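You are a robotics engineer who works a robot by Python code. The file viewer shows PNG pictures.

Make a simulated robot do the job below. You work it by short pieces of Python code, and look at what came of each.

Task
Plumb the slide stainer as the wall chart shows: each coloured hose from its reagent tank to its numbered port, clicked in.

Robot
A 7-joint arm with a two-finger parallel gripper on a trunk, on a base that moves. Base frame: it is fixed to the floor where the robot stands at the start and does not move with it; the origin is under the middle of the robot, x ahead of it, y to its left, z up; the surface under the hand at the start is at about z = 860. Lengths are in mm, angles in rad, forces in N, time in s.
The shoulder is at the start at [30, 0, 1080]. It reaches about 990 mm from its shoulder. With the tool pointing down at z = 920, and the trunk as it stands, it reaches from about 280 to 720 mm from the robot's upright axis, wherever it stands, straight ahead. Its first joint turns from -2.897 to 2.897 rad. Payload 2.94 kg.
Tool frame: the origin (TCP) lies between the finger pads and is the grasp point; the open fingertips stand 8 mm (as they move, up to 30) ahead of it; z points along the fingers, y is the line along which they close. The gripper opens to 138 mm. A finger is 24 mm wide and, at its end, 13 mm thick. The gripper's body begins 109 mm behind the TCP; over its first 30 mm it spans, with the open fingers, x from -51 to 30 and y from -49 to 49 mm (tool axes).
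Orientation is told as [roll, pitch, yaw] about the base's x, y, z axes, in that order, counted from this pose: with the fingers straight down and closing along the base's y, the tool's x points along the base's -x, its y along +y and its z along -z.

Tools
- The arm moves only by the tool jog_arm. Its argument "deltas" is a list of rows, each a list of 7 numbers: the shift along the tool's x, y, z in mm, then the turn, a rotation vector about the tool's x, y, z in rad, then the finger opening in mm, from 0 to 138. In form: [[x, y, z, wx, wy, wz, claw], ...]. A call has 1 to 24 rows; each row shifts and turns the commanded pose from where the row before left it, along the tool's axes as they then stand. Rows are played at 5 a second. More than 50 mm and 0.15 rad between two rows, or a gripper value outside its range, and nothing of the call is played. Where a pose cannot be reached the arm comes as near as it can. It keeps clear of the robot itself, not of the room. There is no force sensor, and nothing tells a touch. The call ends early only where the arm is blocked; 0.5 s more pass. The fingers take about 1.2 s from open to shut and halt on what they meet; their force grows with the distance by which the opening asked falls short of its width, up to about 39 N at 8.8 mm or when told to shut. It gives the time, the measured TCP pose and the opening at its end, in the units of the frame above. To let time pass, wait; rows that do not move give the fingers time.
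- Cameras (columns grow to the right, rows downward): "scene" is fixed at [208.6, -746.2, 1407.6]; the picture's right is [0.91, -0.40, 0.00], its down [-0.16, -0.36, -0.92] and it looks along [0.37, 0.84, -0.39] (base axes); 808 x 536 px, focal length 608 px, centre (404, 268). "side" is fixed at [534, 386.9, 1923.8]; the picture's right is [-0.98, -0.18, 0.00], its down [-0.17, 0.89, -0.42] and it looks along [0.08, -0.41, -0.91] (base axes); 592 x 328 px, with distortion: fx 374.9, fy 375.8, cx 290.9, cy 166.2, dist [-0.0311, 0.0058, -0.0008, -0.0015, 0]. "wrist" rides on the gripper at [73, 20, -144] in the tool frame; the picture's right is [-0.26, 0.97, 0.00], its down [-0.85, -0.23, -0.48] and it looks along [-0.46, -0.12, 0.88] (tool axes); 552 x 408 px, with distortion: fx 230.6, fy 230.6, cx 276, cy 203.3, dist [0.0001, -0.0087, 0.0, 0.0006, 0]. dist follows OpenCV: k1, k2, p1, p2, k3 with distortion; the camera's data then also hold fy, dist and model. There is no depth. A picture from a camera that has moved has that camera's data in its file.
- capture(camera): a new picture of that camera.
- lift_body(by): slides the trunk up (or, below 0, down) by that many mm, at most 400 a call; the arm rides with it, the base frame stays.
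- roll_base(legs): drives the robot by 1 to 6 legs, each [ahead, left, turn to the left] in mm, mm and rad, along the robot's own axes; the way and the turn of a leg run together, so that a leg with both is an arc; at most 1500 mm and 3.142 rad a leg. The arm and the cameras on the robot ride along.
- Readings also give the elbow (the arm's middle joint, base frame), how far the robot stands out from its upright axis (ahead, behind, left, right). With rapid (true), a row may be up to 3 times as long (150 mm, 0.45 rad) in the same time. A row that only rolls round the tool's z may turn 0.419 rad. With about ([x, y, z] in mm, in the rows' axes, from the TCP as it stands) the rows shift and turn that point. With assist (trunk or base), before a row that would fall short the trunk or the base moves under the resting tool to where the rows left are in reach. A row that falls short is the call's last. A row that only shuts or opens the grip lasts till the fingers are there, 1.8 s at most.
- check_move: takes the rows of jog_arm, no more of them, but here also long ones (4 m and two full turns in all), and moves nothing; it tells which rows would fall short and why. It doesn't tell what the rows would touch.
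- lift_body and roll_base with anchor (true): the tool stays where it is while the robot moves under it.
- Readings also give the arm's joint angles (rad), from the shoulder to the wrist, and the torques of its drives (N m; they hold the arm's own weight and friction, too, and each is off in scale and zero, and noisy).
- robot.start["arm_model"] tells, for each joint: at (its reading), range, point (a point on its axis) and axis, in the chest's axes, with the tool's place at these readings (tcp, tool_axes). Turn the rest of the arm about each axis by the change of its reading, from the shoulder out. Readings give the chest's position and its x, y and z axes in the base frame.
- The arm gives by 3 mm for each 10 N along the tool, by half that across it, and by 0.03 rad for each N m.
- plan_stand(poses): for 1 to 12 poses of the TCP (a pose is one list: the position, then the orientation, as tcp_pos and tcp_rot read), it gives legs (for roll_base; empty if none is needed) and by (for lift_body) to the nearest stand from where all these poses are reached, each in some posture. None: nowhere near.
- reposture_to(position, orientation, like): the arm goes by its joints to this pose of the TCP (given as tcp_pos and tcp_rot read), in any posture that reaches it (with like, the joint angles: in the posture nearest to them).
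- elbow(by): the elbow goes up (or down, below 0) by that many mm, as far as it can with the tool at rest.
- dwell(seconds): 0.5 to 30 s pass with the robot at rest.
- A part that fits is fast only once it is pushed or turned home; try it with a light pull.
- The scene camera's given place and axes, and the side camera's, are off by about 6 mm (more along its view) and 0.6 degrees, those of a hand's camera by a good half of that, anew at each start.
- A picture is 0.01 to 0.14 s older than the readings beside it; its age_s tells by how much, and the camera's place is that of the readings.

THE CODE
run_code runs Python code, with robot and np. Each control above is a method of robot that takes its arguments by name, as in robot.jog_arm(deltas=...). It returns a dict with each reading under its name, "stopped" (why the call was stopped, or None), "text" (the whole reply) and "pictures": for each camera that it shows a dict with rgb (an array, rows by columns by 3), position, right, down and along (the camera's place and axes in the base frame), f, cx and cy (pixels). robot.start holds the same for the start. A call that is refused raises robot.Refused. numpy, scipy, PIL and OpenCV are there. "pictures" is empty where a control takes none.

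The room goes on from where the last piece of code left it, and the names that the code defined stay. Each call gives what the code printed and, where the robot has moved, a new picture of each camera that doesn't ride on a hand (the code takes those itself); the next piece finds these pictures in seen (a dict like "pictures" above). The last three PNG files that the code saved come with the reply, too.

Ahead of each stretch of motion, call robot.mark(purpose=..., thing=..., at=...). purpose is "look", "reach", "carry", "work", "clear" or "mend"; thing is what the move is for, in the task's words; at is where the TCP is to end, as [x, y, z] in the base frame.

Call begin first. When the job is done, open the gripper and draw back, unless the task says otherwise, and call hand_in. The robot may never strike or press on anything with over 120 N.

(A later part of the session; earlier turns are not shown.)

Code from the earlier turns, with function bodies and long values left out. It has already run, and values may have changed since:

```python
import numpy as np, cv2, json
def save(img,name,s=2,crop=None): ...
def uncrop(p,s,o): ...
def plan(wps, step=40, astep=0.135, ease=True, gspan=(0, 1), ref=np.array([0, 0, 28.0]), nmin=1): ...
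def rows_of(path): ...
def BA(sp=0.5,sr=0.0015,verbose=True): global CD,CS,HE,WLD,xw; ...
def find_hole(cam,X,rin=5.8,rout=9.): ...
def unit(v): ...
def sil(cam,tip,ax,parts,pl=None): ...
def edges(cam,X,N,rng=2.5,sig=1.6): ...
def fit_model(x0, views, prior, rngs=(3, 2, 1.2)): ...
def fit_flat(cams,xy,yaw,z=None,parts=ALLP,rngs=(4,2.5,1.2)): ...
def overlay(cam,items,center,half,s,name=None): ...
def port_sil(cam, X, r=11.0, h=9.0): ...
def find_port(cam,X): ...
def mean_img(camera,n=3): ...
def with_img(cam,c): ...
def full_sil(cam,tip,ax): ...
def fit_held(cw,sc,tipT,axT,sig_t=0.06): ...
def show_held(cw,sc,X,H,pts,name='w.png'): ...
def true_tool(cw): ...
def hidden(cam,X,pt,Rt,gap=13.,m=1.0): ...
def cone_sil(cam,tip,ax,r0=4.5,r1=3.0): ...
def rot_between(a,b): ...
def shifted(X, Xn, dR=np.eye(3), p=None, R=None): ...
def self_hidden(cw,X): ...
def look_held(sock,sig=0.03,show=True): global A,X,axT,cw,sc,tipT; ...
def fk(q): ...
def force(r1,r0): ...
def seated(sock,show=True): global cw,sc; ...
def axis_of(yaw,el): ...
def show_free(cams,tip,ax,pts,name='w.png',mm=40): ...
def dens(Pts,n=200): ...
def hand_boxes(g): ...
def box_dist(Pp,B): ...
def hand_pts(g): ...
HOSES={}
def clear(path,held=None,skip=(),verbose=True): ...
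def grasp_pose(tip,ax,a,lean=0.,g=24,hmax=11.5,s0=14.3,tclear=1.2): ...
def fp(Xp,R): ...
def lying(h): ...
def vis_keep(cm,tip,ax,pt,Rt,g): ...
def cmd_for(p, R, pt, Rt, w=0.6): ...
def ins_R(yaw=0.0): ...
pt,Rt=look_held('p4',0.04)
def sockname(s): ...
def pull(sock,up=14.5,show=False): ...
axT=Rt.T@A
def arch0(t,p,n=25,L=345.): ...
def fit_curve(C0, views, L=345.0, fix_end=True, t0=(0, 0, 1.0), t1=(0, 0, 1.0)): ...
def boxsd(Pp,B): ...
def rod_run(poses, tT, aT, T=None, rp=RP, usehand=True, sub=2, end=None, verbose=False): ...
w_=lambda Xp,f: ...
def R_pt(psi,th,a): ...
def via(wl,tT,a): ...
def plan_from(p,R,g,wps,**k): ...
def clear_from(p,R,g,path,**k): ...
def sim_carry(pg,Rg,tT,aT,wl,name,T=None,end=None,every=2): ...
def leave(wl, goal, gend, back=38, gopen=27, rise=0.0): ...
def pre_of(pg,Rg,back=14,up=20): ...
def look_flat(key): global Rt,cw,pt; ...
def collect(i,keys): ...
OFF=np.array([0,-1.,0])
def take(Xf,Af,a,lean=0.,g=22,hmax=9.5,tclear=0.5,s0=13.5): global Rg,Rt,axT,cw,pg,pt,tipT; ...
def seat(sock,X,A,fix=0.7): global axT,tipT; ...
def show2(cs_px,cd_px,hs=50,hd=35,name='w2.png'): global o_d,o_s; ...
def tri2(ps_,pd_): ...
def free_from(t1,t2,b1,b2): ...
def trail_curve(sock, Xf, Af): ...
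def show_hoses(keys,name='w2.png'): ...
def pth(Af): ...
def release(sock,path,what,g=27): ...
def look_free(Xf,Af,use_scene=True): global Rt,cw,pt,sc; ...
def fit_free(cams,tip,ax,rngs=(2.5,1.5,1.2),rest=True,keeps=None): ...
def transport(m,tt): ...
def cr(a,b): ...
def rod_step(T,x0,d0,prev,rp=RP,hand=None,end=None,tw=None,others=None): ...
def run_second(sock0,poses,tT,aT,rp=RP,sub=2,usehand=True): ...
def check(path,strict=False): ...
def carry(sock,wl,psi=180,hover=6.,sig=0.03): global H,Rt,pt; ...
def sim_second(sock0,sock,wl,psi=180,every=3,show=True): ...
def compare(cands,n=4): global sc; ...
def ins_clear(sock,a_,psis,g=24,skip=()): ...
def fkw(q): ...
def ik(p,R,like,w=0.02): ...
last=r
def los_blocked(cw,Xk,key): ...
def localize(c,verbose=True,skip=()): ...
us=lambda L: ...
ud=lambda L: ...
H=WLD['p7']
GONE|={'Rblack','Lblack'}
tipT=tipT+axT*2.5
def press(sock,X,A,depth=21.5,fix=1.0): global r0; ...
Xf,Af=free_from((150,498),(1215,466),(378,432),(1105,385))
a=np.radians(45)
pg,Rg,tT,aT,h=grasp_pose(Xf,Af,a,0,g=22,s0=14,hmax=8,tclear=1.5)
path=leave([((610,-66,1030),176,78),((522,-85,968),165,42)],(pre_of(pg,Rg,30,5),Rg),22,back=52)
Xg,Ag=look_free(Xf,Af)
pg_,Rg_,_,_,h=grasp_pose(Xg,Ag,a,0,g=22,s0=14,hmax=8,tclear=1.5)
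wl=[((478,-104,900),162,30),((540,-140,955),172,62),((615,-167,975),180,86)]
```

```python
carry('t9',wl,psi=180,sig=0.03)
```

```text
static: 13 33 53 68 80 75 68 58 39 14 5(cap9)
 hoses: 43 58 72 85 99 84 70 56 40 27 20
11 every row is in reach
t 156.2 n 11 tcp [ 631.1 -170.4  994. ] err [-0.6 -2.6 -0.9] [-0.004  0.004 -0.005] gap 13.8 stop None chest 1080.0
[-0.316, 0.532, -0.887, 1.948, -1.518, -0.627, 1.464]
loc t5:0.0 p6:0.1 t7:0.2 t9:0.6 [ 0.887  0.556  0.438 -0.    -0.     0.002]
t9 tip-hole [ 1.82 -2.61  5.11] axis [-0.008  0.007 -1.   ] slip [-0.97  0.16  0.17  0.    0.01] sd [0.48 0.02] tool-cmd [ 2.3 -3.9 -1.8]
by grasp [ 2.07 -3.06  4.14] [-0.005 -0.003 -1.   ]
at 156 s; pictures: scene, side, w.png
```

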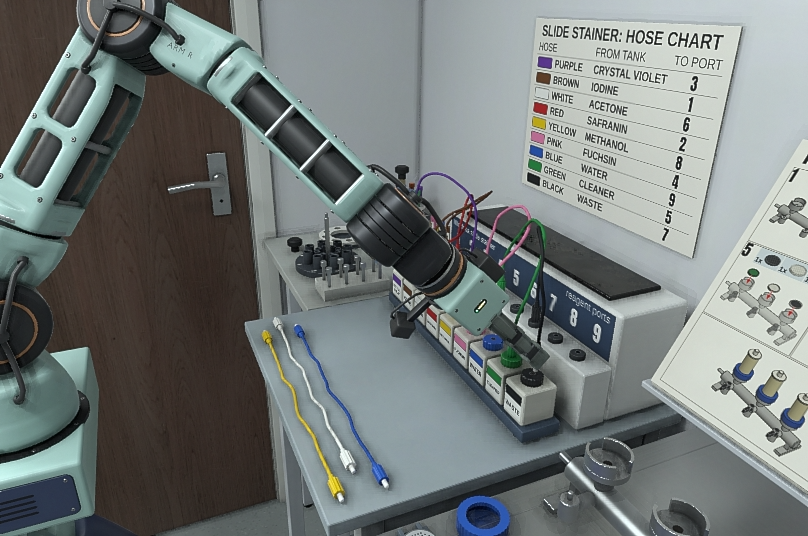

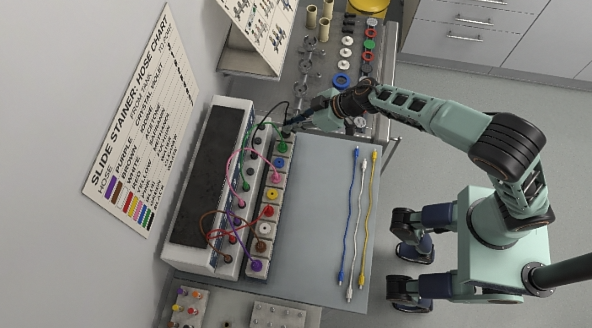

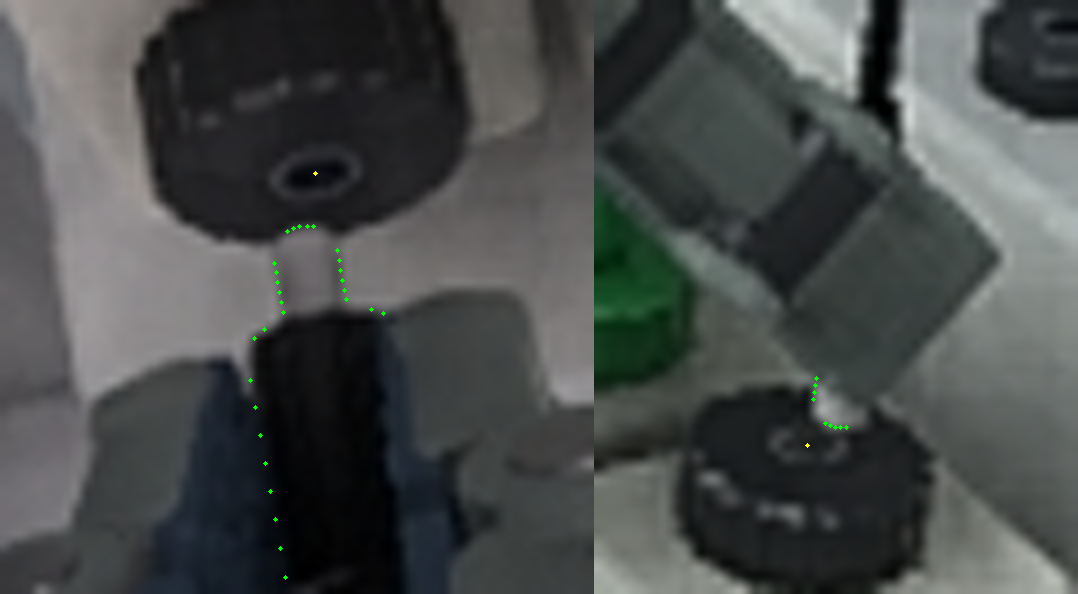

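```python
seat('t9',H+[1.9,-2.7,4.9],unit([-0.007,0.003,-1]))
```

```text
t 157.6 n 6 tcp [ 628.7 -168.1  976.7] err [-0.3 -3.1  8.3] [-0.004 -0.021 -0.001] gap 13.8 stop None chest 1080.0
force [ 3.  -1.4 16. ]
t9 tip by tool [ -0.4   0.3 -10.8] tool-cmd [ 1.5 -3.4  8.5]
t 158.3 n 2 tcp [ 628.9 -167.3  978.4] err [-0.6 -2.3 -4.5] [-0.006  0.008 -0.004] gap 13.8 stop None chest 1078.6
force [-1.6 -1.1 -4.8]
t9 tip by tool [ -0.8   0.3 -10.8] tool-cmd [ 1.8 -3.5 -5.5]
HOLDS
at 158 s; pictures: scene, side, w.png
```

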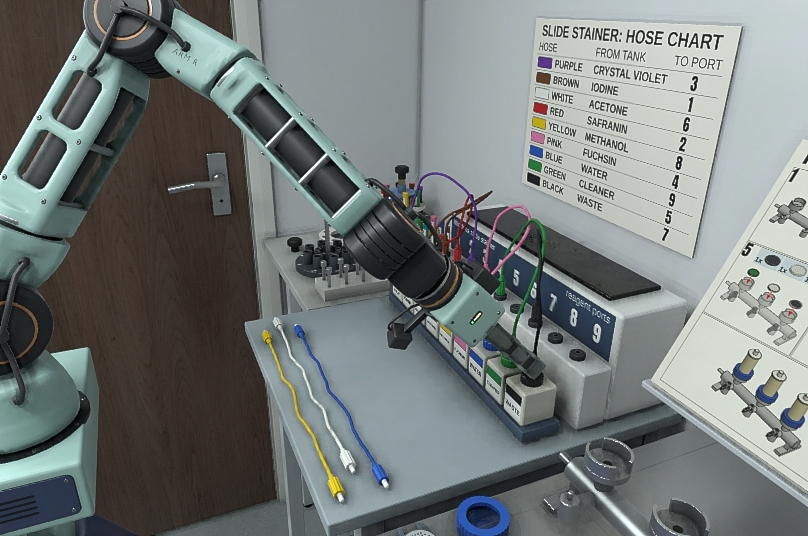

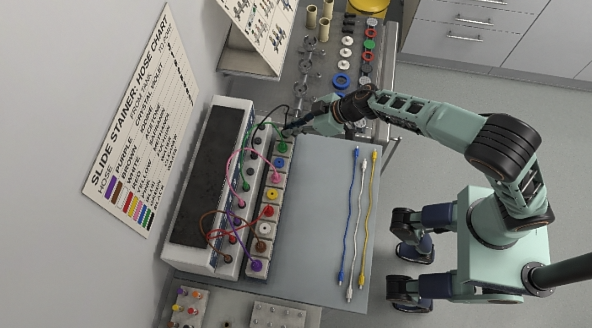

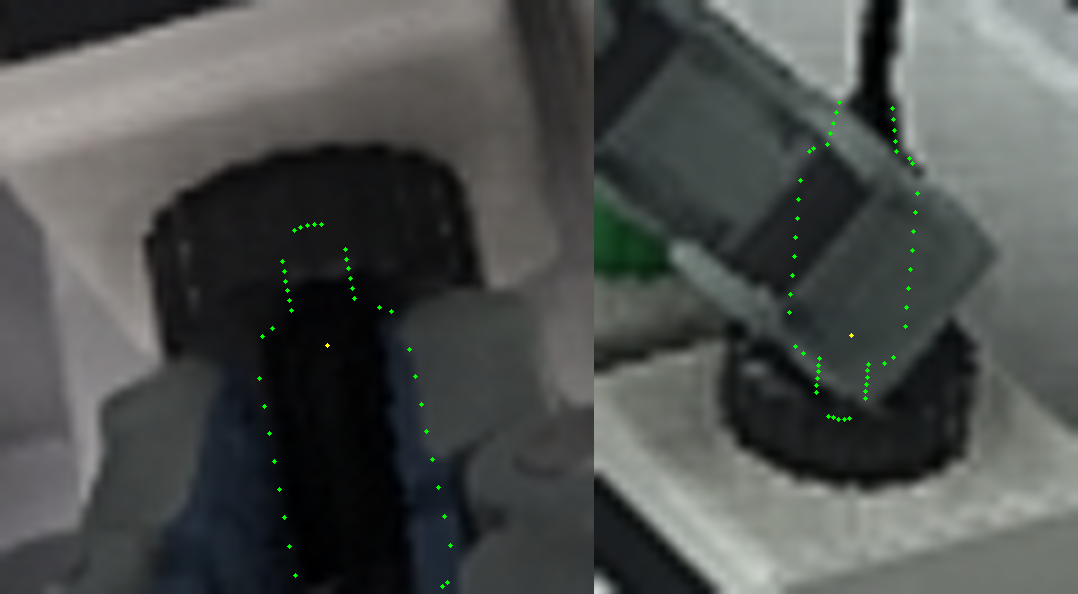

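```python
sc=with_img(CS,mean_img('scene',4)); sd_=with_img(CD,mean_img('side',4))
save(sc['rgb'],'sc.png',6,(410,160,610,390)); save(sd_['rgb'],'sd.png',8,(190,90,320,280))
show_hoses(['green','pink','red','purple','brown'])
```

```text
at 158 s; pictures: sc.png, sd.png, w2.png
```

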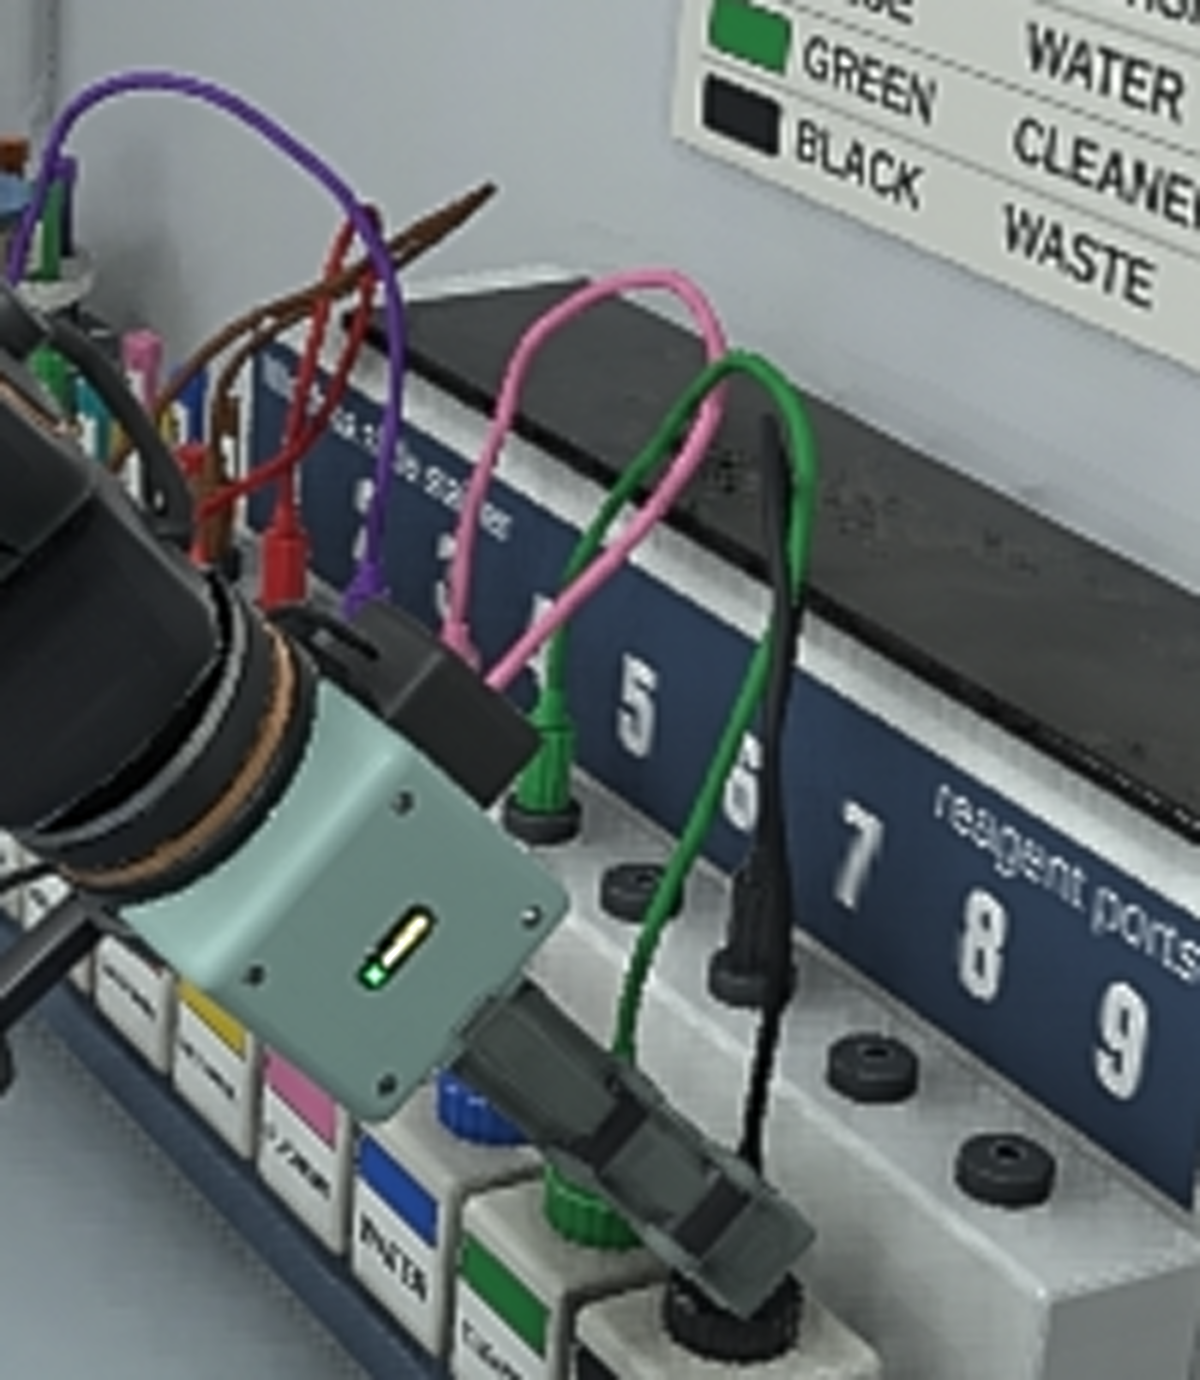

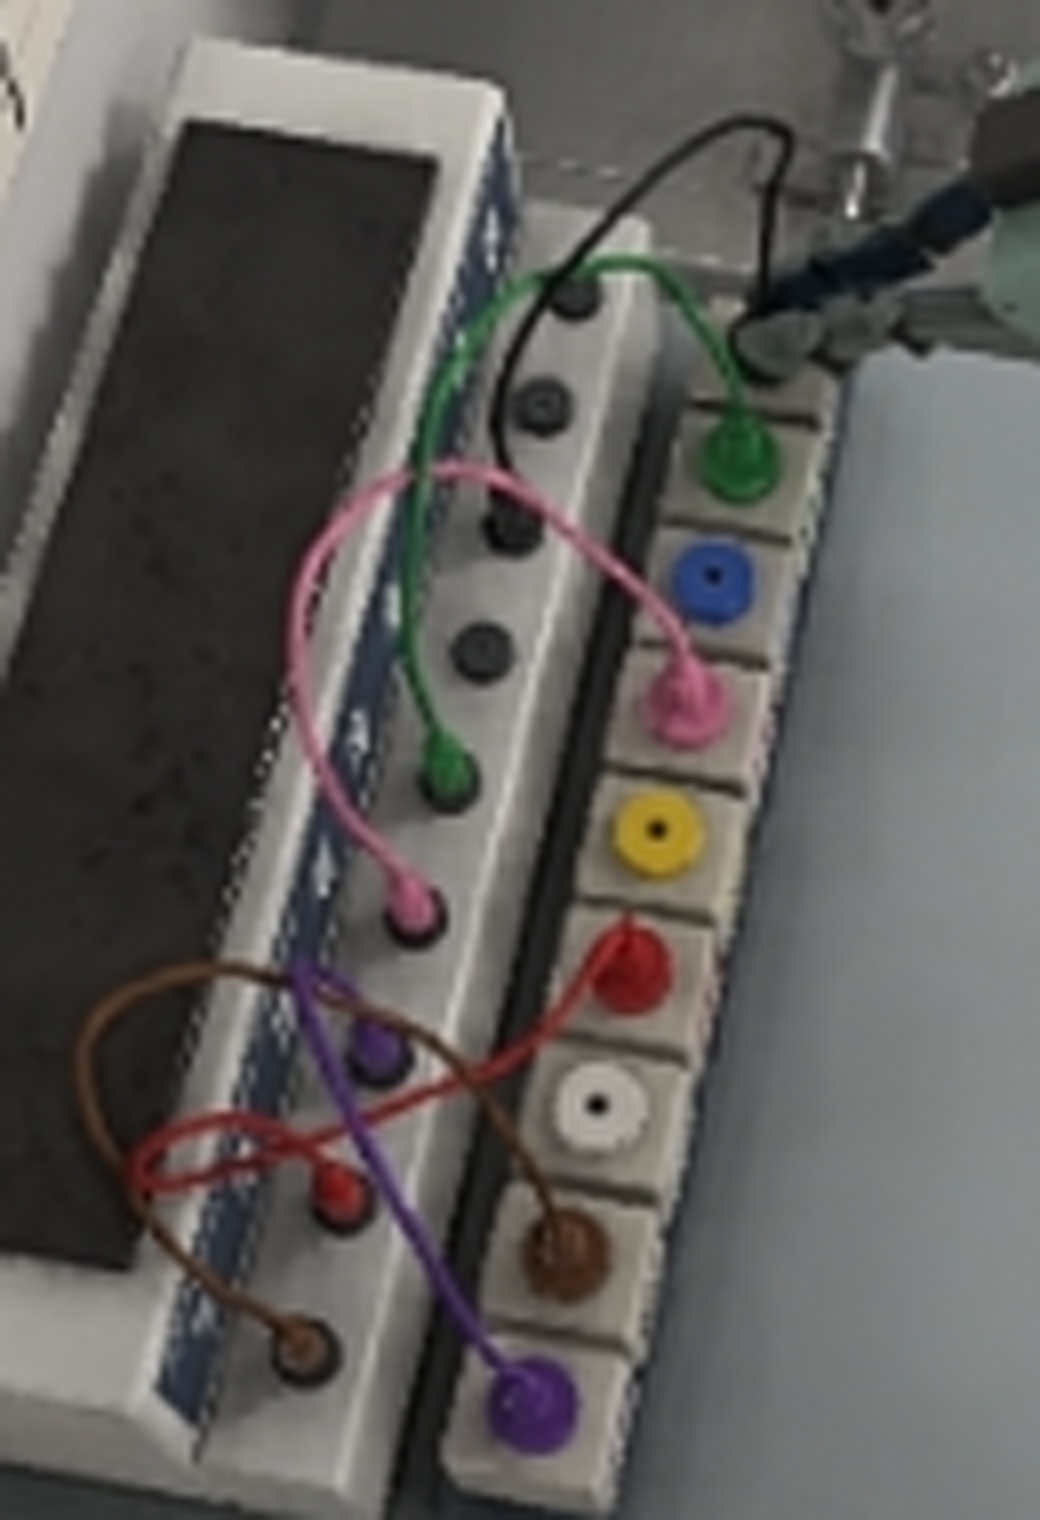

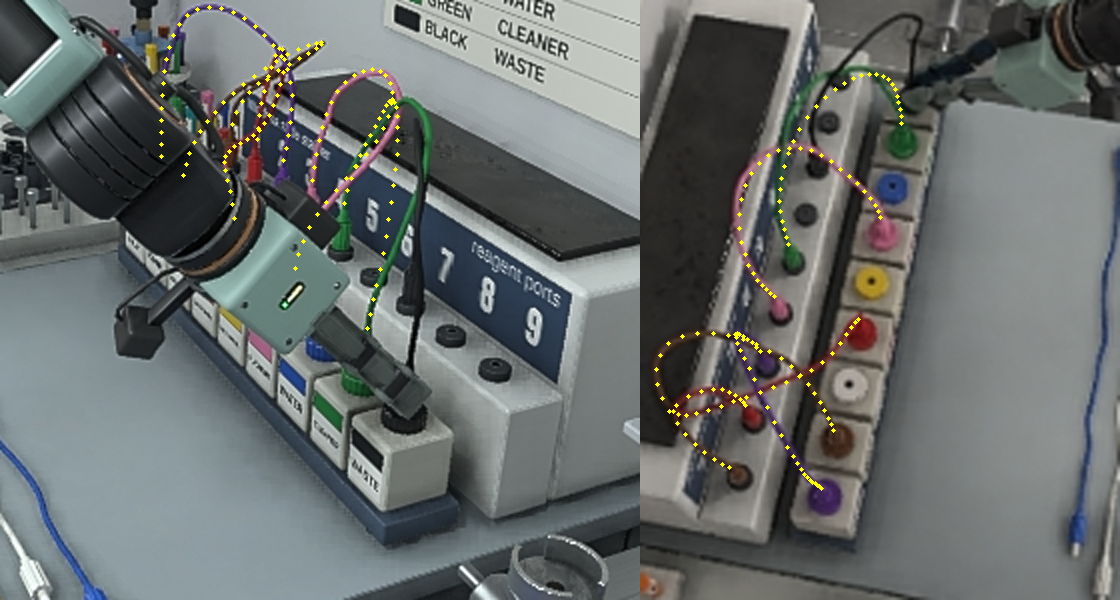

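```python
us=lambda p:uncrop(p,6,(410,160)); ud=lambda p:uncrop(p,8,(190,90))
gs_=us([(622,1060),(630,1000),(655,925),(690,850),(725,765),(755,690),(790,610),(803,540),(807,470),(797,410),(770,375),(738,358),(700,390),(665,440),(620,495),(582,555),(562,620),(553,680)])
gd_=ud([(742,410),(722,350),(690,305),(655,270),(610,264),(560,272),(510,295),(470,340),(440,395),(422,460),(414,540),(408,620),(412,680),(435,730)])
HOSES['green']=dens(fit_curve(arch0('t8','p5',13),[(sc,gs_),(sd_,gd_)]),70)
bs_=us([(752,1170),(760,1080),(772,1000),(775,900),(778,800),(785,700),(793,620),(790,560),(780,480),(770,420),(768,470),(772,560),(778,640),(772,720),(768,800),(765,860)])
bd_=ud([(765,295),(768,240),(772,185),(788,145),(775,125),(745,122),(700,140),(650,180),(600,232),(550,295),(515,355),(498,420),(505,470)])
HOSES['black']=dens(fit_curve(arch0('t9','p7',13),[(sc,bs_),(sd_,bd_)]),70)
for k in ['green','black','pink']: print(k,HOSES[k][::max(1,len(HOSES[k])//10)].round(0).tolist())
show_hoses(['green','black','pink'])
for a_ in (45,50,55): ins_clear('p6',np.radians(a_),[130,135,140,145,150,215,220,225])
```

```text
green [[651.0, -119.0, 981.0], [656.0, -121.0, 1016.0], [669.0, -121.0, 1048.0], [687.0, -113.0, 1077.0], [705.0, -94.0, 1101.0], [718.0, -65.0, 1115.0], [727.0, -32.0, 1110.0], [730.0, -6.0, 1088.0], [730.0, 15.0, 1059.0], [726.0, 28.0, 1027.0]]
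black [[651.0, -169.0, 981.0], [649.0, -172.0, 1016.0], [645.0, -175.0, 1051.0], [646.0, -170.0, 1086.0], [654.0, -152.0, 1114.0], [670.0, -124.0, 1128.0], [691.0, -98.0, 1120.0], [708.0, -82.0, 1094.0], [718.0, -73.0, 1062.0], [722.0, -69.0, 1027.0]]
pink [[651.0, -18.0, 981.0], [660.0, -21.0, 1015.0], [678.0, -25.0, 1045.0], [701.0, -27.0, 1071.0], [724.0, -18.0, 1095.0], [741.0, 8.0, 1111.0], [747.0, 42.0, 1111.0], [743.0, 71.0, 1092.0], [734.0, 84.0, 1060.0], [727.0, 84.0, 1026.0]]
p6 a 45 psi 130  | machine 6 ['green -4(b6,n7)'] | machine 6 ['pink 5(b11,n0)', 'green -5(b6,n8)']
p6 a 45 psi 135  | machine 7 ['pink 6(b11,n0)', 'green -1(b6,n6)'] | machine 7 ['pink 2(b11,n0)', 'green -3(b6,n7)']
p6 a 45 psi 140  | machine 9 ['pink 2(b11,n0)', 'green 1(b6,n0)'] | machine 9 ['pink 0(b11,n2)', 'green 0(b6,n1)']
p6 a 45 psi 145  | machine 10 ['pink 0(b11,n2)', 'green 3(b6,n0)'] | machine 10 ['pink -3(b11,n4)', 'green 2(b6,n0)']
p6 a 45 psi 150  | machine 11 ['pink -4(b11,n6)', 'green 6(b6,n0)'] | machine 11 ['pink -6(b11,n6)', 'green 4(b6,n0)']
p6 a 45 psi 215  | machine 10 ['pink -8(b6,n6)', 'green 3(b0,n0)', 'black 1(b0,n0)'] | machine 10 ['pink -12(b6,n7)', 'green 6(b14,n0)', 'black -4(b0,n6)']
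p6 a 45 psi 220  | machine 9 ['pink -3(b6,n3)', 'green -3(b14,n12)', 'black -6(b0,n7)'] | machine 9 ['pink -9(b6,n6)', 'green -1(b14,n6)', 'black -9(b0,n13)']
p6 a 45 psi 225  | machine 7 ['pink 0(b6,n2)', 'green -5(b0,n13)', 'black -13(b0,n24)'] | machine 7 ['pink -5(b6,n4)', 'green -7(b14,n7)', 'black -16(b0,n30)']
p6 a 50 psi 130  | machine 6 ['green -4(b6,n6)'] | machine 6 ['pink 6(b11,n0)', 'green -5(b6,n7)']
p6 a 50 psi 135  | machine 7 ['pink 7(b11,n0)', 'green -1(b6,n5)'] | machine 7 ['pink 3(b11,n0)', 'green -2(b6,n8)']
p6 a 50 psi 140  | machine 9 ['pink 4(b11,n0)', 'green 1(b6,n0)'] | machine 9 ['pink 0(b11,n1)', 'green 0(b6,n0)']
p6 a 50 psi 145  | machine 10 ['pink 0(b11,n1)', 'green 4(b6,n0)'] | machine 10 ['pink -3(b11,n3)', 'green 2(b6,n0)']
p6 a 50 psi 150  | machine 11 ['pink -3(b11,n6)', 'green 6(b6,n0)'] | machine 11 ['pink -5(b11,n6)', 'green 4(b6,n0)']
p6 a 50 psi 215  | machine 10 ['pink -5(b6,n5)', 'green 2(b14,n0)', 'black 4(b11,n0)'] | machine 10 ['pink -10(b6,n6)', 'green 5(b14,n0)', 'black 0(b0,n0)']
p6 a 50 psi 220  | machine 9 ['pink -2(b6,n2)', 'green -4(b14,n11)', 'black -2(b0,n2)'] | machine 9 ['pink -6(b6,n5)', 'green -3(b14,n6)', 'black -6(b0,n7)']
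p6 a 50 psi 225  | machine 7 ['pink 0(b6,n0)', 'green -4(b0,n12)', 'black -10(b0,n18)'] | machine 7 ['pink -5(b6,n4)', 'green -7(b14,n7)', 'black -13(b0,n26)']
p6 a 55 psi 130  | machine 6 ['green -4(b6,n5)'] | machine 6 ['pink 7(b11,n0)', 'green -4(b6,n7)']
p6 a 55 psi 135  | machine 7 ['pink 8(b11,n0)', 'green -1(b6,n5)'] | machine 7 ['pink 4(b11,n0)', 'green -2(b6,n7)']
p6 a 55 psi 140  | machine 9 ['pink 4(b11,n0)', 'green 1(b6,n0)'] | machine 9 ['pink 1(b11,n0)', 'green 0(b6,n0)']
p6 a 55 psi 145  | machine 10 ['pink 0(b11,n0)', 'green 4(b6,n0)'] | machine 10 ['pink -2(b11,n3)', 'green 2(b6,n0)']
p6 a 55 psi 150  | machine 11 ['pink -3(b11,n6)', 'green 6(b6,n0)'] | machine 11 ['pink -5(b11,n6)', 'green 5(b6,n0)']
p6 a 55 psi 215  | machine 10 ['pink -4(b6,n4)', 'green 0(b14,n0)', 'black 4(b11,n0)'] | machine 10 ['pink -9(b6,n6)', 'green 4(b14,n0)', 'black 3(b11,n0)']
p6 a 55 psi 220  | machine 9 ['pink -1(b6,n1)', 'green -7(b14,n8)', 'black 1(b11,n0)'] | machine 9 ['pink -6(b6,n4)', 'green -3(b14,n6)', 'black -2(b0,n3)']
p6 a 55 psi 225  | machine 7 ['pink 2(b6,n0)', 'green -5(b14,n12)', 'black -7(b0,n13)'] | machine 7 ['pink -2(b6,n3)', 'green -7(b14,n7)', 'black -10(b0,n20)']
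at 158 s; pictures: w2.png
```

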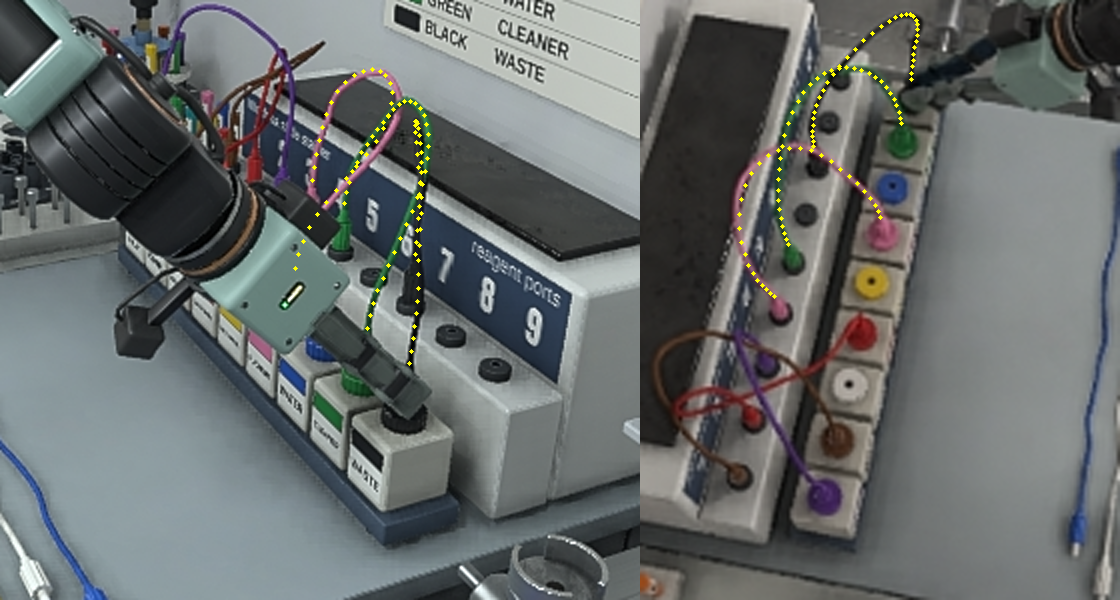

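```python
for a_ in (45,55): ins_clear('p8',np.radians(a_),[135,140,145,150,155,160,230,235,240,245,250,255])
for a_ in (45,): ins_clear('p9',np.radians(a_),[200,205,210,215,220,225,230,235,240])
for s in ('t3','t5','t7'): ins_clear(s,np.radians(48),[170,180,190])
print({k:WLD[k].round(1) for k in WLD if k[0] in 'LR' and k not in GONE})
print(robot.start['arm_model'])
```

```text
p8 a 45 psi 135  | machine 7 ['pink -5(b9,n6)', 'green 9(b11,n0)', 'black -2(b6,n7)'] | machine 7 ['pink -2(b8,n2)', 'green 4(b11,n0)', 'black -4(b6,n9)']
p8 a 45 psi 140  | machine 9 ['pink -1(b8,n3)', 'green 4(b11,n0)', 'black 1(b6,n0)'] | machine 9 ['pink 2(b8,n0)', 'green 0(b11,n0)', 'black 0(b6,n3)']
p8 a 45 psi 145  | machine 10 ['pink 4(b9,n0)', 'green 0(b11,n0)', 'black 3(b6,n0)'] | machine 10 ['pink 8(b8,n0)', 'green -2(b11,n3)', 'black 1(b6,n0)']
p8 a 45 psi 150  | machine 11 ['green -3(b11,n7)', 'black 6(b6,n0)'] | machine 11 ['green -6(b11,n7)', 'black 4(b6,n0)']
p8 a 45 psi 155  | machine 13 ['green -7(b11,n8)', 'black 8(b6,n0)'] | machine 13 ['green -10(b11,n8)', 'black 7(b6,n0)']
p8 a 45 psi 160  | machine 15 ['green -10(b11,n7)'] | machine 15 ['green -12(b11,n7)']
p8 a 45 psi 230  | machine 6 ['green 8(b6,n0)', 'black -13(b0,n14)'] | machine 6 ['green 3(b6,n0)', 'black -4(b9,n13)']
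p8 a 45 psi 235  | machine 6 ['black -11(b0,n15)'] | machine 6 ['green 7(b6,n0)', 'black -8(b9,n8)']
p8 a 45 psi 240  | machine 5 ['black -8(b0,n14)'] | machine 5 ['black -5(b9,n7)']
p8 a 45 psi 245  | machine 4 ['black -3(b0,n8)'] | machine 4 ['black -1(b9,n2)']
p8 a 45 psi 250  | machine 1 ['black 2(b0,n0)'] | machine 1 ['black 6(b9,n0)']
p8 a 45 psi 255  | machine 0 ['black 9(b0,n0)'] | machine 0 []
p8 a 55 psi 135  | machine 7 ['pink -3(b9,n5)', 'black -1(b6,n5)'] | machine 7 ['pink -7(b8,n6)', 'green 7(b11,n0)', 'black -2(b6,n8)']
p8 a 55 psi 140  | machine 9 ['pink -4(b8,n6)', 'green 7(b11,n0)', 'black 1(b6,n0)'] | machine 9 ['pink -2(b8,n2)', 'green 3(b11,n0)', 'black 0(b6,n0)']
p8 a 55 psi 145  | machine 10 ['pink 0(b8,n0)', 'green 2(b11,n0)', 'black 4(b6,n0)'] | machine 10 ['pink 4(b8,n0)', 'green 0(b11,n1)', 'black 2(b6,n0)']
p8 a 55 psi 150  | machine 11 ['pink 8(b8,n0)', 'green -1(b11,n7)', 'black 6(b6,n0)'] | machine 11 ['green -4(b11,n7)', 'black 5(b6,n0)']
p8 a 55 psi 155  | machine 13 ['green -6(b11,n7)', 'black 8(b6,n0)'] | machine 13 ['green -8(b11,n6)', 'black 8(b6,n0)']
p8 a 55 psi 160  | machine 15 ['green -11(b11,n6)'] | machine 15 ['green -12(b11,n7)']
p8 a 55 psi 230  | machine 6 ['black -4(b8,n12)'] | machine 6 ['green 6(b6,n0)', 'black -5(b8,n8)']
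p8 a 55 psi 235  | machine 5 ['black -10(b8,n10)'] | machine 5 ['black -9(b8,n7)']
p8 a 55 psi 240  | machine 5 ['black -6(b8,n8)'] | machine 5 ['black -5(b8,n8)']
p8 a 55 psi 245  | machine 4 ['black 0(b8,n0)'] | machine 4 ['black 2(b8,n0)']
p8 a 55 psi 250  | machine 3 ['black 7(b8,n0)'] | machine 3 []
p8 a 55 psi 255  | machine 0 [] | machine 0 []
p9 a 45 psi 200  | machine 15 ['black -4(b7,n12)'] | machine 15 ['black -4(b7,n9)']
p9 a 45 psi 205  | machine 13 ['black -10(b7,n11)'] | machine 13 ['black -9(b7,n9)']
p9 a 45 psi 210  | machine 11 ['black -7(b7,n10)'] | machine 11 ['black -7(b7,n9)']
p9 a 45 psi 215  | machine 10 ['black -3(b8,n7)'] | machine 10 ['black -2(b8,n7)']
p9 a 45 psi 220  | machine 9 ['black 0(b8,n0)'] | machine 9 ['black 3(b8,n0)']
p9 a 45 psi 225  | machine 7 ['black 7(b8,n0)'] | machine 7 []
p9 a 45 psi 230  | machine 6 [] | machine 6 []
p9 a 45 psi 235  | machine 6 [] | machine 6 []
p9 a 45 psi 240  | machine 5 [] | machine 5 []
t3 a 48 psi 170  | cap2 9 [] | cap2 22 []
t3 a 48 psi 180  | cap4 9 [] | cap4 22 []
t3 a 48 psi 190  | cap4 7 [] | cap4 21 ['red 7(b10,n0)']
t5 a 48 psi 170  | cap4 9 [] | cap4 22 []
t5 a 48 psi 180  | cap6 9 [] | cap6 22 []
t5 a 48 psi 190  | cap6 7 [] | cap6 21 []
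t7 a 48 psi 170  | cap6 10 [] | cap6 22 []
t7 a 48 psi 180  | cap8 9 [] | cap8 22 []
t7 a 48 psi 190  | cap8 7 [] | cap8 21 []
{'Ryellow': array([ 366.6, -206.8,  867. ]), 'Rwhite': array([ 395.1, -166.3,  867. ]), 'Rblue': array([ 423.6, -206.5,  867. ]), 'Lyellow': array([366.6, 229.3, 867. ]), 'Lwhite': array([395.3, 269.7, 867. ])}
{'at': [-0.10315, 0.05882, -0.14923, 1.45246, 0.00873, 1.63084, -0.04538], 'range': [[-2.86234, 2.86234], [-1.46608, 2.05949], [-2.56563, 2.56563], [0.03491, 2.56563], [-2.86234, 2.86234], [-2.00713, 2.00713], [-3.00197, 3.00197]], 'point': [[30.0, 0.0, -140.0], [30.0, 0.0, 0.0], [36.3, 0.7, 107.8], [85.2, 0.6, 357.4], [194.8, -4.1, 398.2], [432.2, -14.8, 412.5], [432.2, -14.8, 342.5]], 'axis': [[0.0, 0.0, -1.0], [-0.1029, 0.9947, 0.0], [0.0586, 0.0061, 0.9983], [0.0458, 0.9989, -0.0087], [0.9972, -0.0452, 0.06], [0.0453, 0.999, 0.0], [0.0, 0.0, -1.0]], 'slides': [False, False, False, False, False, False, False], 'tcp': [432.2, -14.8, 140.5], 'tool_axes': [[-1.0, 0.0, 0.0], [0.0, 1.0, 0.0], [0.0, 0.0, -1.0]]}
at 158 s; pictures: none, as the robot has not moved
```

```python
a=np.radians(50)
pg,Rg,tT,aT,h=grasp_pose(WLD['Lwhite'],[0,1.,0],a,0,g=22,s0=14,hmax=8,tclear=0.3); print(pg,h)
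path=leave([((540,-120,1020),168,70),((440,90,965),120,25)],(pre_of(pg,Rg),Rg),22,back=45)
clear(path); check(path)
wl=[((400,262,890),92,8),((470,215,975),110,45),((575,130,1015),132,78),((660,38,1000),141,90),((710,-7,980),141,90),(WLD['p6']+[0,0,6],141,90)]
o,T=sim_carry(pg,Rg,tT,aT,wl,'white')
```

```text
[395.298 229.33  889.251] 6.000000000000007
 static: 15 40 70 91 106 117 124 131 135 134 125 115 106 96 84 69 53 37 31
 hoses: 7(black:10) 19 44 71 93 111 128 132 138 130 121 110 99 89 76 62 41 23 21
19 would fall short: row 12, 13, 14, 15, 16, 17, 18 (row 12: joint 6, 7 at its end (1 is at the shoulder); short by 10.0 mm and 0.052 rad; another posture of the arm reaches the last pose; with assist the robot looks for a place from which the rows are in reach)
 static: 8(table) 27 48 66 83 98 110 121 124 117 106 90 71 59 52 38 21 13 -4(ledge)
 hoses: 7(blue:5) 18 36 58 78 98 115 130 118 103 87 70 44 25 26 20 5(pink:11) 5(pink:11) 6(pink:11)
0 [395. 270. 867.] far tip [ 395. -167.  867.] [ 0.   -1.    0.04] top [ 395. -165.  867.] [(18, 'blue'), (19, 'yellow')]
2 [403. 258. 899.] far tip [ 396. -171.  868.] [ 0.01 -1.    0.04] top [407. 194. 909.] [(18, 'blue'), (20, 'yellow')]
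4 [425. 243. 935.] far tip [ 391. -166.  867.] [-0.18 -0.98  0.01] top [435. 179. 959.] [(7, 'blue'), (17, 'yellow')]
6 [456. 225. 965.] far tip [ 393. -150.  865.] [-0.35 -0.93 -0.09] top [ 470.  169. 1002.] [(4, 'blue'), (22, 'yellow')]
8 [489. 201. 987.] far tip [ 401. -133.  863.] [-0.49 -0.83 -0.29] top [ 507.  134. 1037.] [(4, 'blue')]
10 [ 528.  170. 1006.] far tip [ 417. -113.  862.] [-0.6  -0.69 -0.41] top [ 544.  111. 1068.] [(-2, 'blue')]
12 [ 574.  131. 1015.] far tip [ 430. -103.  861.] [-0.64 -0.53 -0.55] top [ 578.   87. 1087.] [(4, 'blue')]
14 [ 631.   70. 1007.] far tip [ 430. -103.  861.] [-0.74 -0.32 -0.6 ] top [ 615.   36. 1087.] [(4, 'blue')]
16 [687.  13. 991.] far tip [ 429. -103.  861.] [-0.77 -0.34 -0.54] top [ 640.   -8. 1074.] [(4, 'blue')]
18 [724. -18. 969.] far tip [ 429. -103.  862.] [-0.87 -0.25 -0.41] top [ 689.  -28. 1050.] [(0, 'pink'), (4, 'blue')]
19 [724. -18. 952.] far tip [ 429. -103.  862.] [-0.89 -0.26 -0.37] top [ 673.  -33. 1040.] [(3, 'pink'), (4, 'blue')]
at 158 s; pictures: scene, side
```

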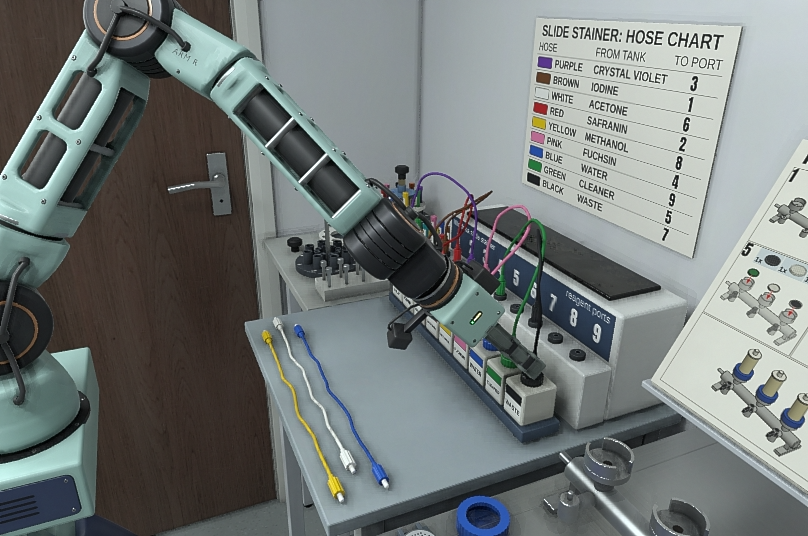

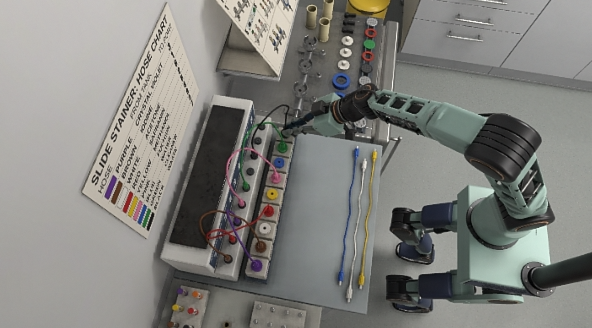

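```python
print(last['joint angles'],[ (k,v) for k,v in last.items() if 'elbow' in k])
res=[]
for P1,ps1,th1 in [((550,-125,1020),160,90),((550,-125,1020),150,90),((550,-125,1020),160,98),((540,-100,1020),165,92),((540,-100,1020),155,85),((520,-60,1010),170,92),((520,-60,1010),160,90),((520,-60,1010),150,85),((500,0,1010),170,90),((500,0,1010),160,85)]:
    path=leave([(P1,ps1,th1),((440,110,975),125,35)],(pre_of(pg,Rg),Rg),22,back=45)
    idx=list(range(len(path))) if len(path)<=24 else sorted(set(np.round(np.linspace(0,len(path)-1,24)).astype(int)))
    t=robot.check_move(deltas=rows_of([path[i] for i in idx]))['text']; print(P1,ps1,th1,len(path),t[:150])
```

```text
[-0.305, 0.545, -0.86, 1.976, -1.447, -0.609, 1.391] [('elbow', [234.3, 38.0, 1374.1])]
(550, -125, 1020) 160 90 20 would fall short: row 12, 13, 14, 15, 16, 17, 18, 19 (row 12: joint 6, 7 at its end (1 is at the shoulder); short by 25.0 mm and 0.122 rad; another po
(550, -125, 1020) 150 90 20 would fall short: row 12, 13, 14, 15, 16, 17, 18, 19 (row 12: joint 6, 7 at its end (1 is at the shoulder); short by 29.0 mm and 0.105 rad; another po
(550, -125, 1020) 160 98 21 every row is in reach
(540, -100, 1020) 165 92 20 every row is in reach
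(540, -100, 1020) 155 85 19 would fall short: row 11, 12, 13, 14, 15, 16, 17, 18, 19 (row 11: joint 6, 7 at its end (1 is at the shoulder); short by 19.0 mm and 0.087 rad; anothe
(520, -60, 1010) 170 92 22 every row is in reach
(520, -60, 1010) 160 90 21 would fall short: row 13, 14, 15, 16, 17, 18, 19, 20 (row 13: joint 6, 7 at its end (1 is at the shoulder); short by 20.0 mm and 0.14 rad; another pos
(520, -60, 1010) 150 85 20 would fall short: row 11, 12, 13, 14, 15, 16, 17, 18, 19 (row 11: joint 6, 7 at its end (1 is at the shoulder); short by 6.0 mm and 0.035 rad; another
(500, 0, 1010) 170 90 23 would fall short: row 15, 16, 17, 18, 19, 20, 21, 22 (row 15: joint 2, 7 at its end (1 is at the shoulder); short by 14.0 mm and 0.14 rad; another pos
(500, 0, 1010) 160 85 22 would fall short: row 13, 14, 15, 16, 17, 18, 19, 20, 21 (row 13: joint 6, 7 at its end (1 is at the shoulder); short by 3.0 mm and 0.035 rad; another
at 158 s; pictures: scene, side
```

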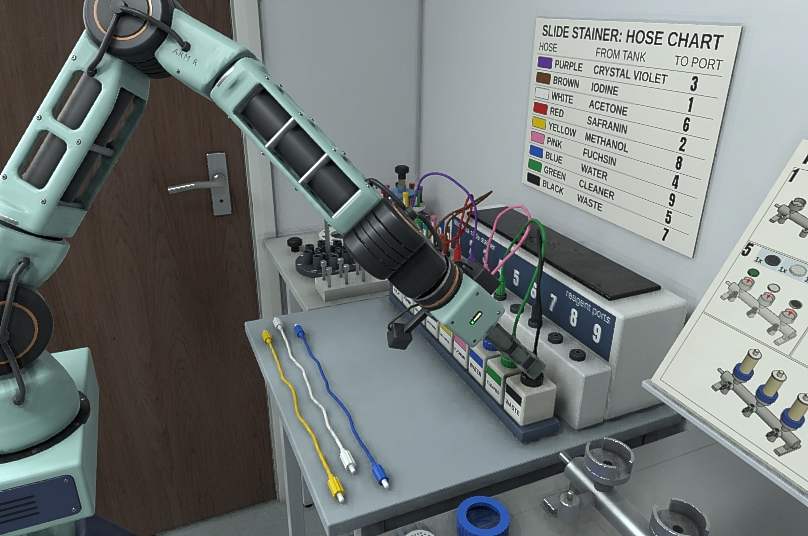

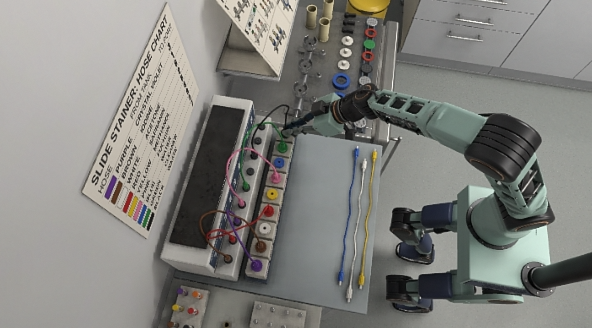

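```python
wl=[((400,262,890),92,8),((470,215,975),110,45),((575,130,1015),132,78),((660,38,1000),141,90),((710,-7,980),141,90)]
cpath=plan_from(pg,Rg,0,via(wl+[(WLD['p6']+[0,0,6],141,90)],tT,a)); cpath+=[(cpath[-1][0]-[0,0,27],cpath[-1][1],0)]
def sub(path,n): return [path[i] for i in sorted(set(np.round(np.linspace(0,len(path)-1,n)).astype(int)))]
def ck(path): return robot.check_move(deltas=rows_of(path))['text']
for P1 in [(545,-115,1020),(535,-85,1015)]:
  for ps1 in (160,167,174):
    for th1 in (92,98,104):
        path=leave([(P1,ps1,th1),((440,110,975),125,35)],(pre_of(pg,Rg),Rg),22,back=45)
        t=ck(sub(path,24)); t2=ck(sub(path,16)+[(pg,Rg,0)]+sub(cpath,8)[1:]); print(P1,ps1,th1,len(path),t[:50],'|',t2[:110])
```

```text
(545, -115, 1020) 160 92 20 every row is in reach | every row is in reach
(545, -115, 1020) 160 98 21 every row is in reach | every row is in reach
(545, -115, 1020) 160 104 22 would fall short: row 13, 14, 15, 16, 17, 18, 19,  | every row is in reach
(545, -115, 1020) 167 92 20 every row is in reach | every row is in reach
(545, -115, 1020) 167 98 21 every row is in reach | every row is in reach
(545, -115, 1020) 167 104 21 would fall short: row 13, 14, 15, 16, 17, 18, 19,  | every row is in reach
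(545, -115, 1020) 174 92 21 would fall short: row 13, 14, 15, 16, 17, 18, 19,  | would fall short: row 10, 11, 12, 13, 14, 15, 16, 17, 18, 19, 20, 21, 22, 23, 24 (row 10: joint 6, 7 at its en
(545, -115, 1020) 174 98 21 every row is in reach | every row is in reach
(545, -115, 1020) 174 104 22 would fall short: row 14, 15, 16, 17, 18, 19, 20,  | every row is in reach
(535, -85, 1015) 160 92 20 every row is in reach | every row is in reach
(535, -85, 1015) 160 98 21 would fall short: row 13, 14, 15, 16, 17, 18, 19,  | would fall short: row 10, 11, 12, 13, 14, 15, 16, 17, 18, 19, 20, 21, 22, 23, 24 (row 10: joint 6, 7 at its en
(535, -85, 1015) 160 104 22 would fall short: row 13, 14, 15, 16, 17, 18, 19,  | would fall short: row 10, 11, 12, 13, 14, 15, 16, 17, 18, 19, 20, 21, 22, 23, 24 (row 10: joint 6, 7 at its en
(535, -85, 1015) 167 92 21 every row is in reach | every row is in reach
(535, -85, 1015) 167 98 21 every row is in reach | every row is in reach
(535, -85, 1015) 167 104 22 would fall short: row 14, 15, 16, 17, 18, 19, 20,  | would fall short: row 10, 11, 12, 13, 14, 15, 16, 17, 18, 19, 20, 21, 22, 23, 24 (row 10: joint 6, 7 at its en
(535, -85, 1015) 174 92 21 would fall short: row 13, 14, 15, 16, 17, 18, 19,  | would fall short: row 10, 11, 12, 13, 14, 15, 16, 17, 18, 19, 20, 21, 22, 23, 24 (row 10: joint 2, 6, 7 at its
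(535, -85, 1015) 174 98 22 would fall short: row 14, 15, 16, 17, 18, 19, 20,  | every row is in reach
(535, -85, 1015) 174 104 22 would fall short: row 14, 15, 16, 17, 18, 19, 20,  | every row is in reach
at 158 s; pictures: scene, side
```

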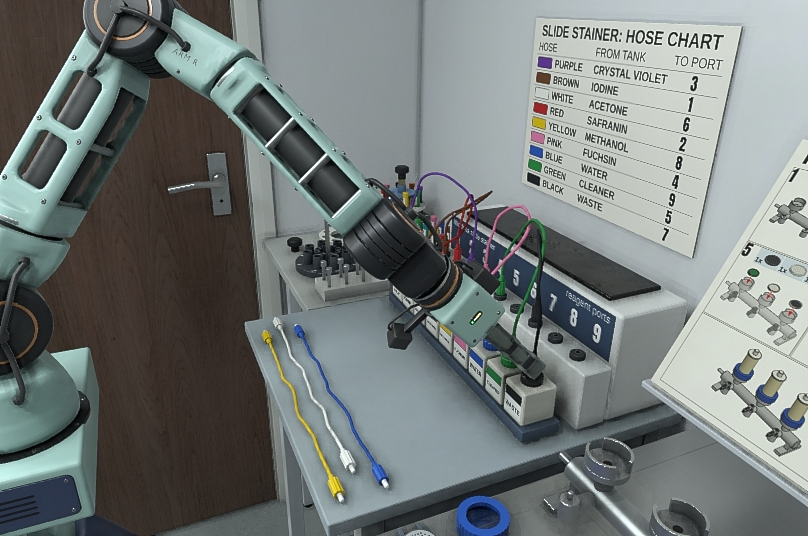

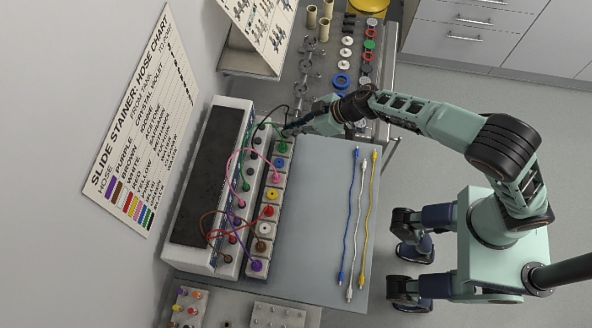

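```python
path=leave([((543,-108,1019),164,95),((440,110,975),125,35)],(pre_of(pg,Rg),Rg),22,back=45)
clear(path); check(path,True)
release('t9',path,"white hose's plug"); print(last['joint angles'])
CUR='white'
Xf,Af=look_flat('Lwhite')
```

```text
static: 15 41 72 97 114 124 132 138 139 134 129 124 116 107 96 83 68 53 37 31
 hoses: 7(black:10) 21 52 82 108 122 128 137 135 128 123 117 109 100 89 76 58 40 24 21
20 every row is in reach
t 159.2 n 1 tcp [ 629.1 -167.1  981.8] err [-0.4 -2.1 -1.1] [ 0.002  0.005 -0.003] gap 27.3 stop None chest 1079.5
t 164.9 n 20 tcp [394.1 220.4 917.1] err [-1.2 -0.9 -2.9] [-0.006 -0.001 -0.003] gap 21.5 stop None chest 1080.9
[-0.817, 0.464, -0.789, 2.246, 1.304, 1.075, 0.675]
no landmarks
Lwhite [395.412 268.195 867.007] moved [ 0.1 -1.6  0. ] [-0.006  1.     0.   ] med 0.15 tool-cmd [-0.1 -2.4 -2.3]
at 165 s; pictures: scene, side, w.png
```

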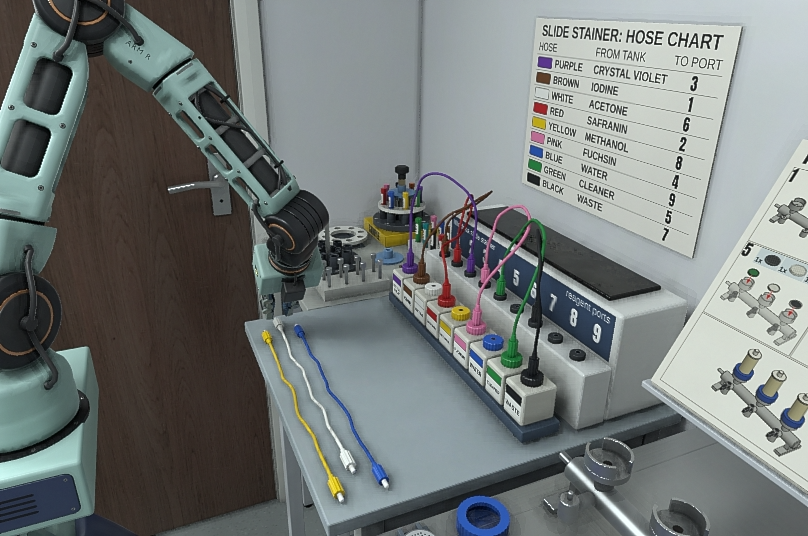

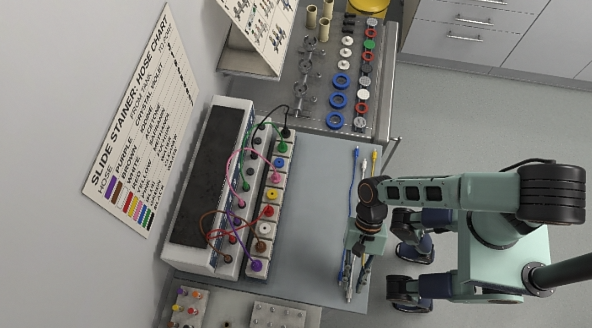

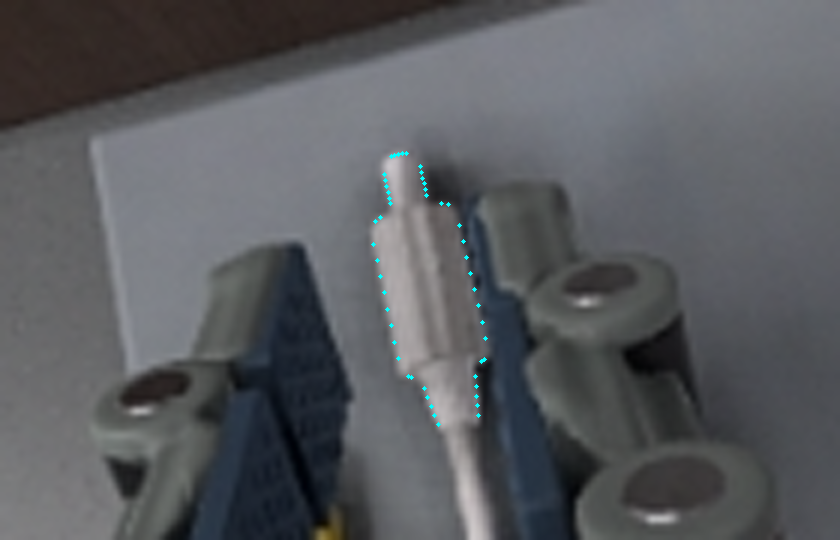

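```python
take(Xf,Af,a,g=22,hmax=8,tclear=0.5,s0=14); print(last['joint angles'],last['finger_gap'])
GONE|={'Rwhite','Lwhite'}; HOSES.pop('white',None)
path=plan([(p-OFF,R,g) for p,R,g in via(wl+[(WLD['p6']+[0,0,6],141,90)],tipT,np.arctan2(axT[0],axT[2]))]); clear(path,held=tipT); check(path)
for q,Q,g in path: print((q+Q@tipT).round(0),end=' ')
```

```text
h 5.8
 static: 26 16 6(table) 2(table)
 hoses: 17 8(blue:5) 4(blue:5) 3(blue:5)
t 167.1 n 1 tcp [394.  226.9 888.7] err [-1.8 -2.9 -2.3] [-0.001 -0.001  0.002] gap 13.0 stop None chest 1080.4
no landmarks
in hand [16.8  0.9 42.5] [0.765 0.002 0.644] planned [16.5  0.  43.2]
slip [ 0.63 -0.14 -0.36 -0.    0.02]
[-0.796, 0.553, -0.75, 2.241, 1.393, 1.086, 0.59] 13.0
 static: 9(table) 27 48 65 82 98 110 121 124 117 106 90 71 59 52 38 21 12
 hoses: 7(blue:5) 18 36 57 77 97 114 130 118 102 87 70 44 24 25 19 5(green:6) 5(green:6)
18 every row is in reach
[397. 267. 880.] [403. 259. 899.] [412. 252. 917.] [425. 244. 934.] [440. 236. 951.] [456. 226. 965.] [472. 215. 976.] [489. 202. 987.] [508. 188. 997.] [ 528.  171. 1006.] [ 550.  153. 1013.] [ 574.  132. 1015.] [ 603.  102. 1012.] [ 631.   71. 1007.] [ 659.   40. 1000.] [687.  14. 991.] [715. -10. 977.] [724. -17. 969.]
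at 167 s; pictures: scene, side, w.png
```

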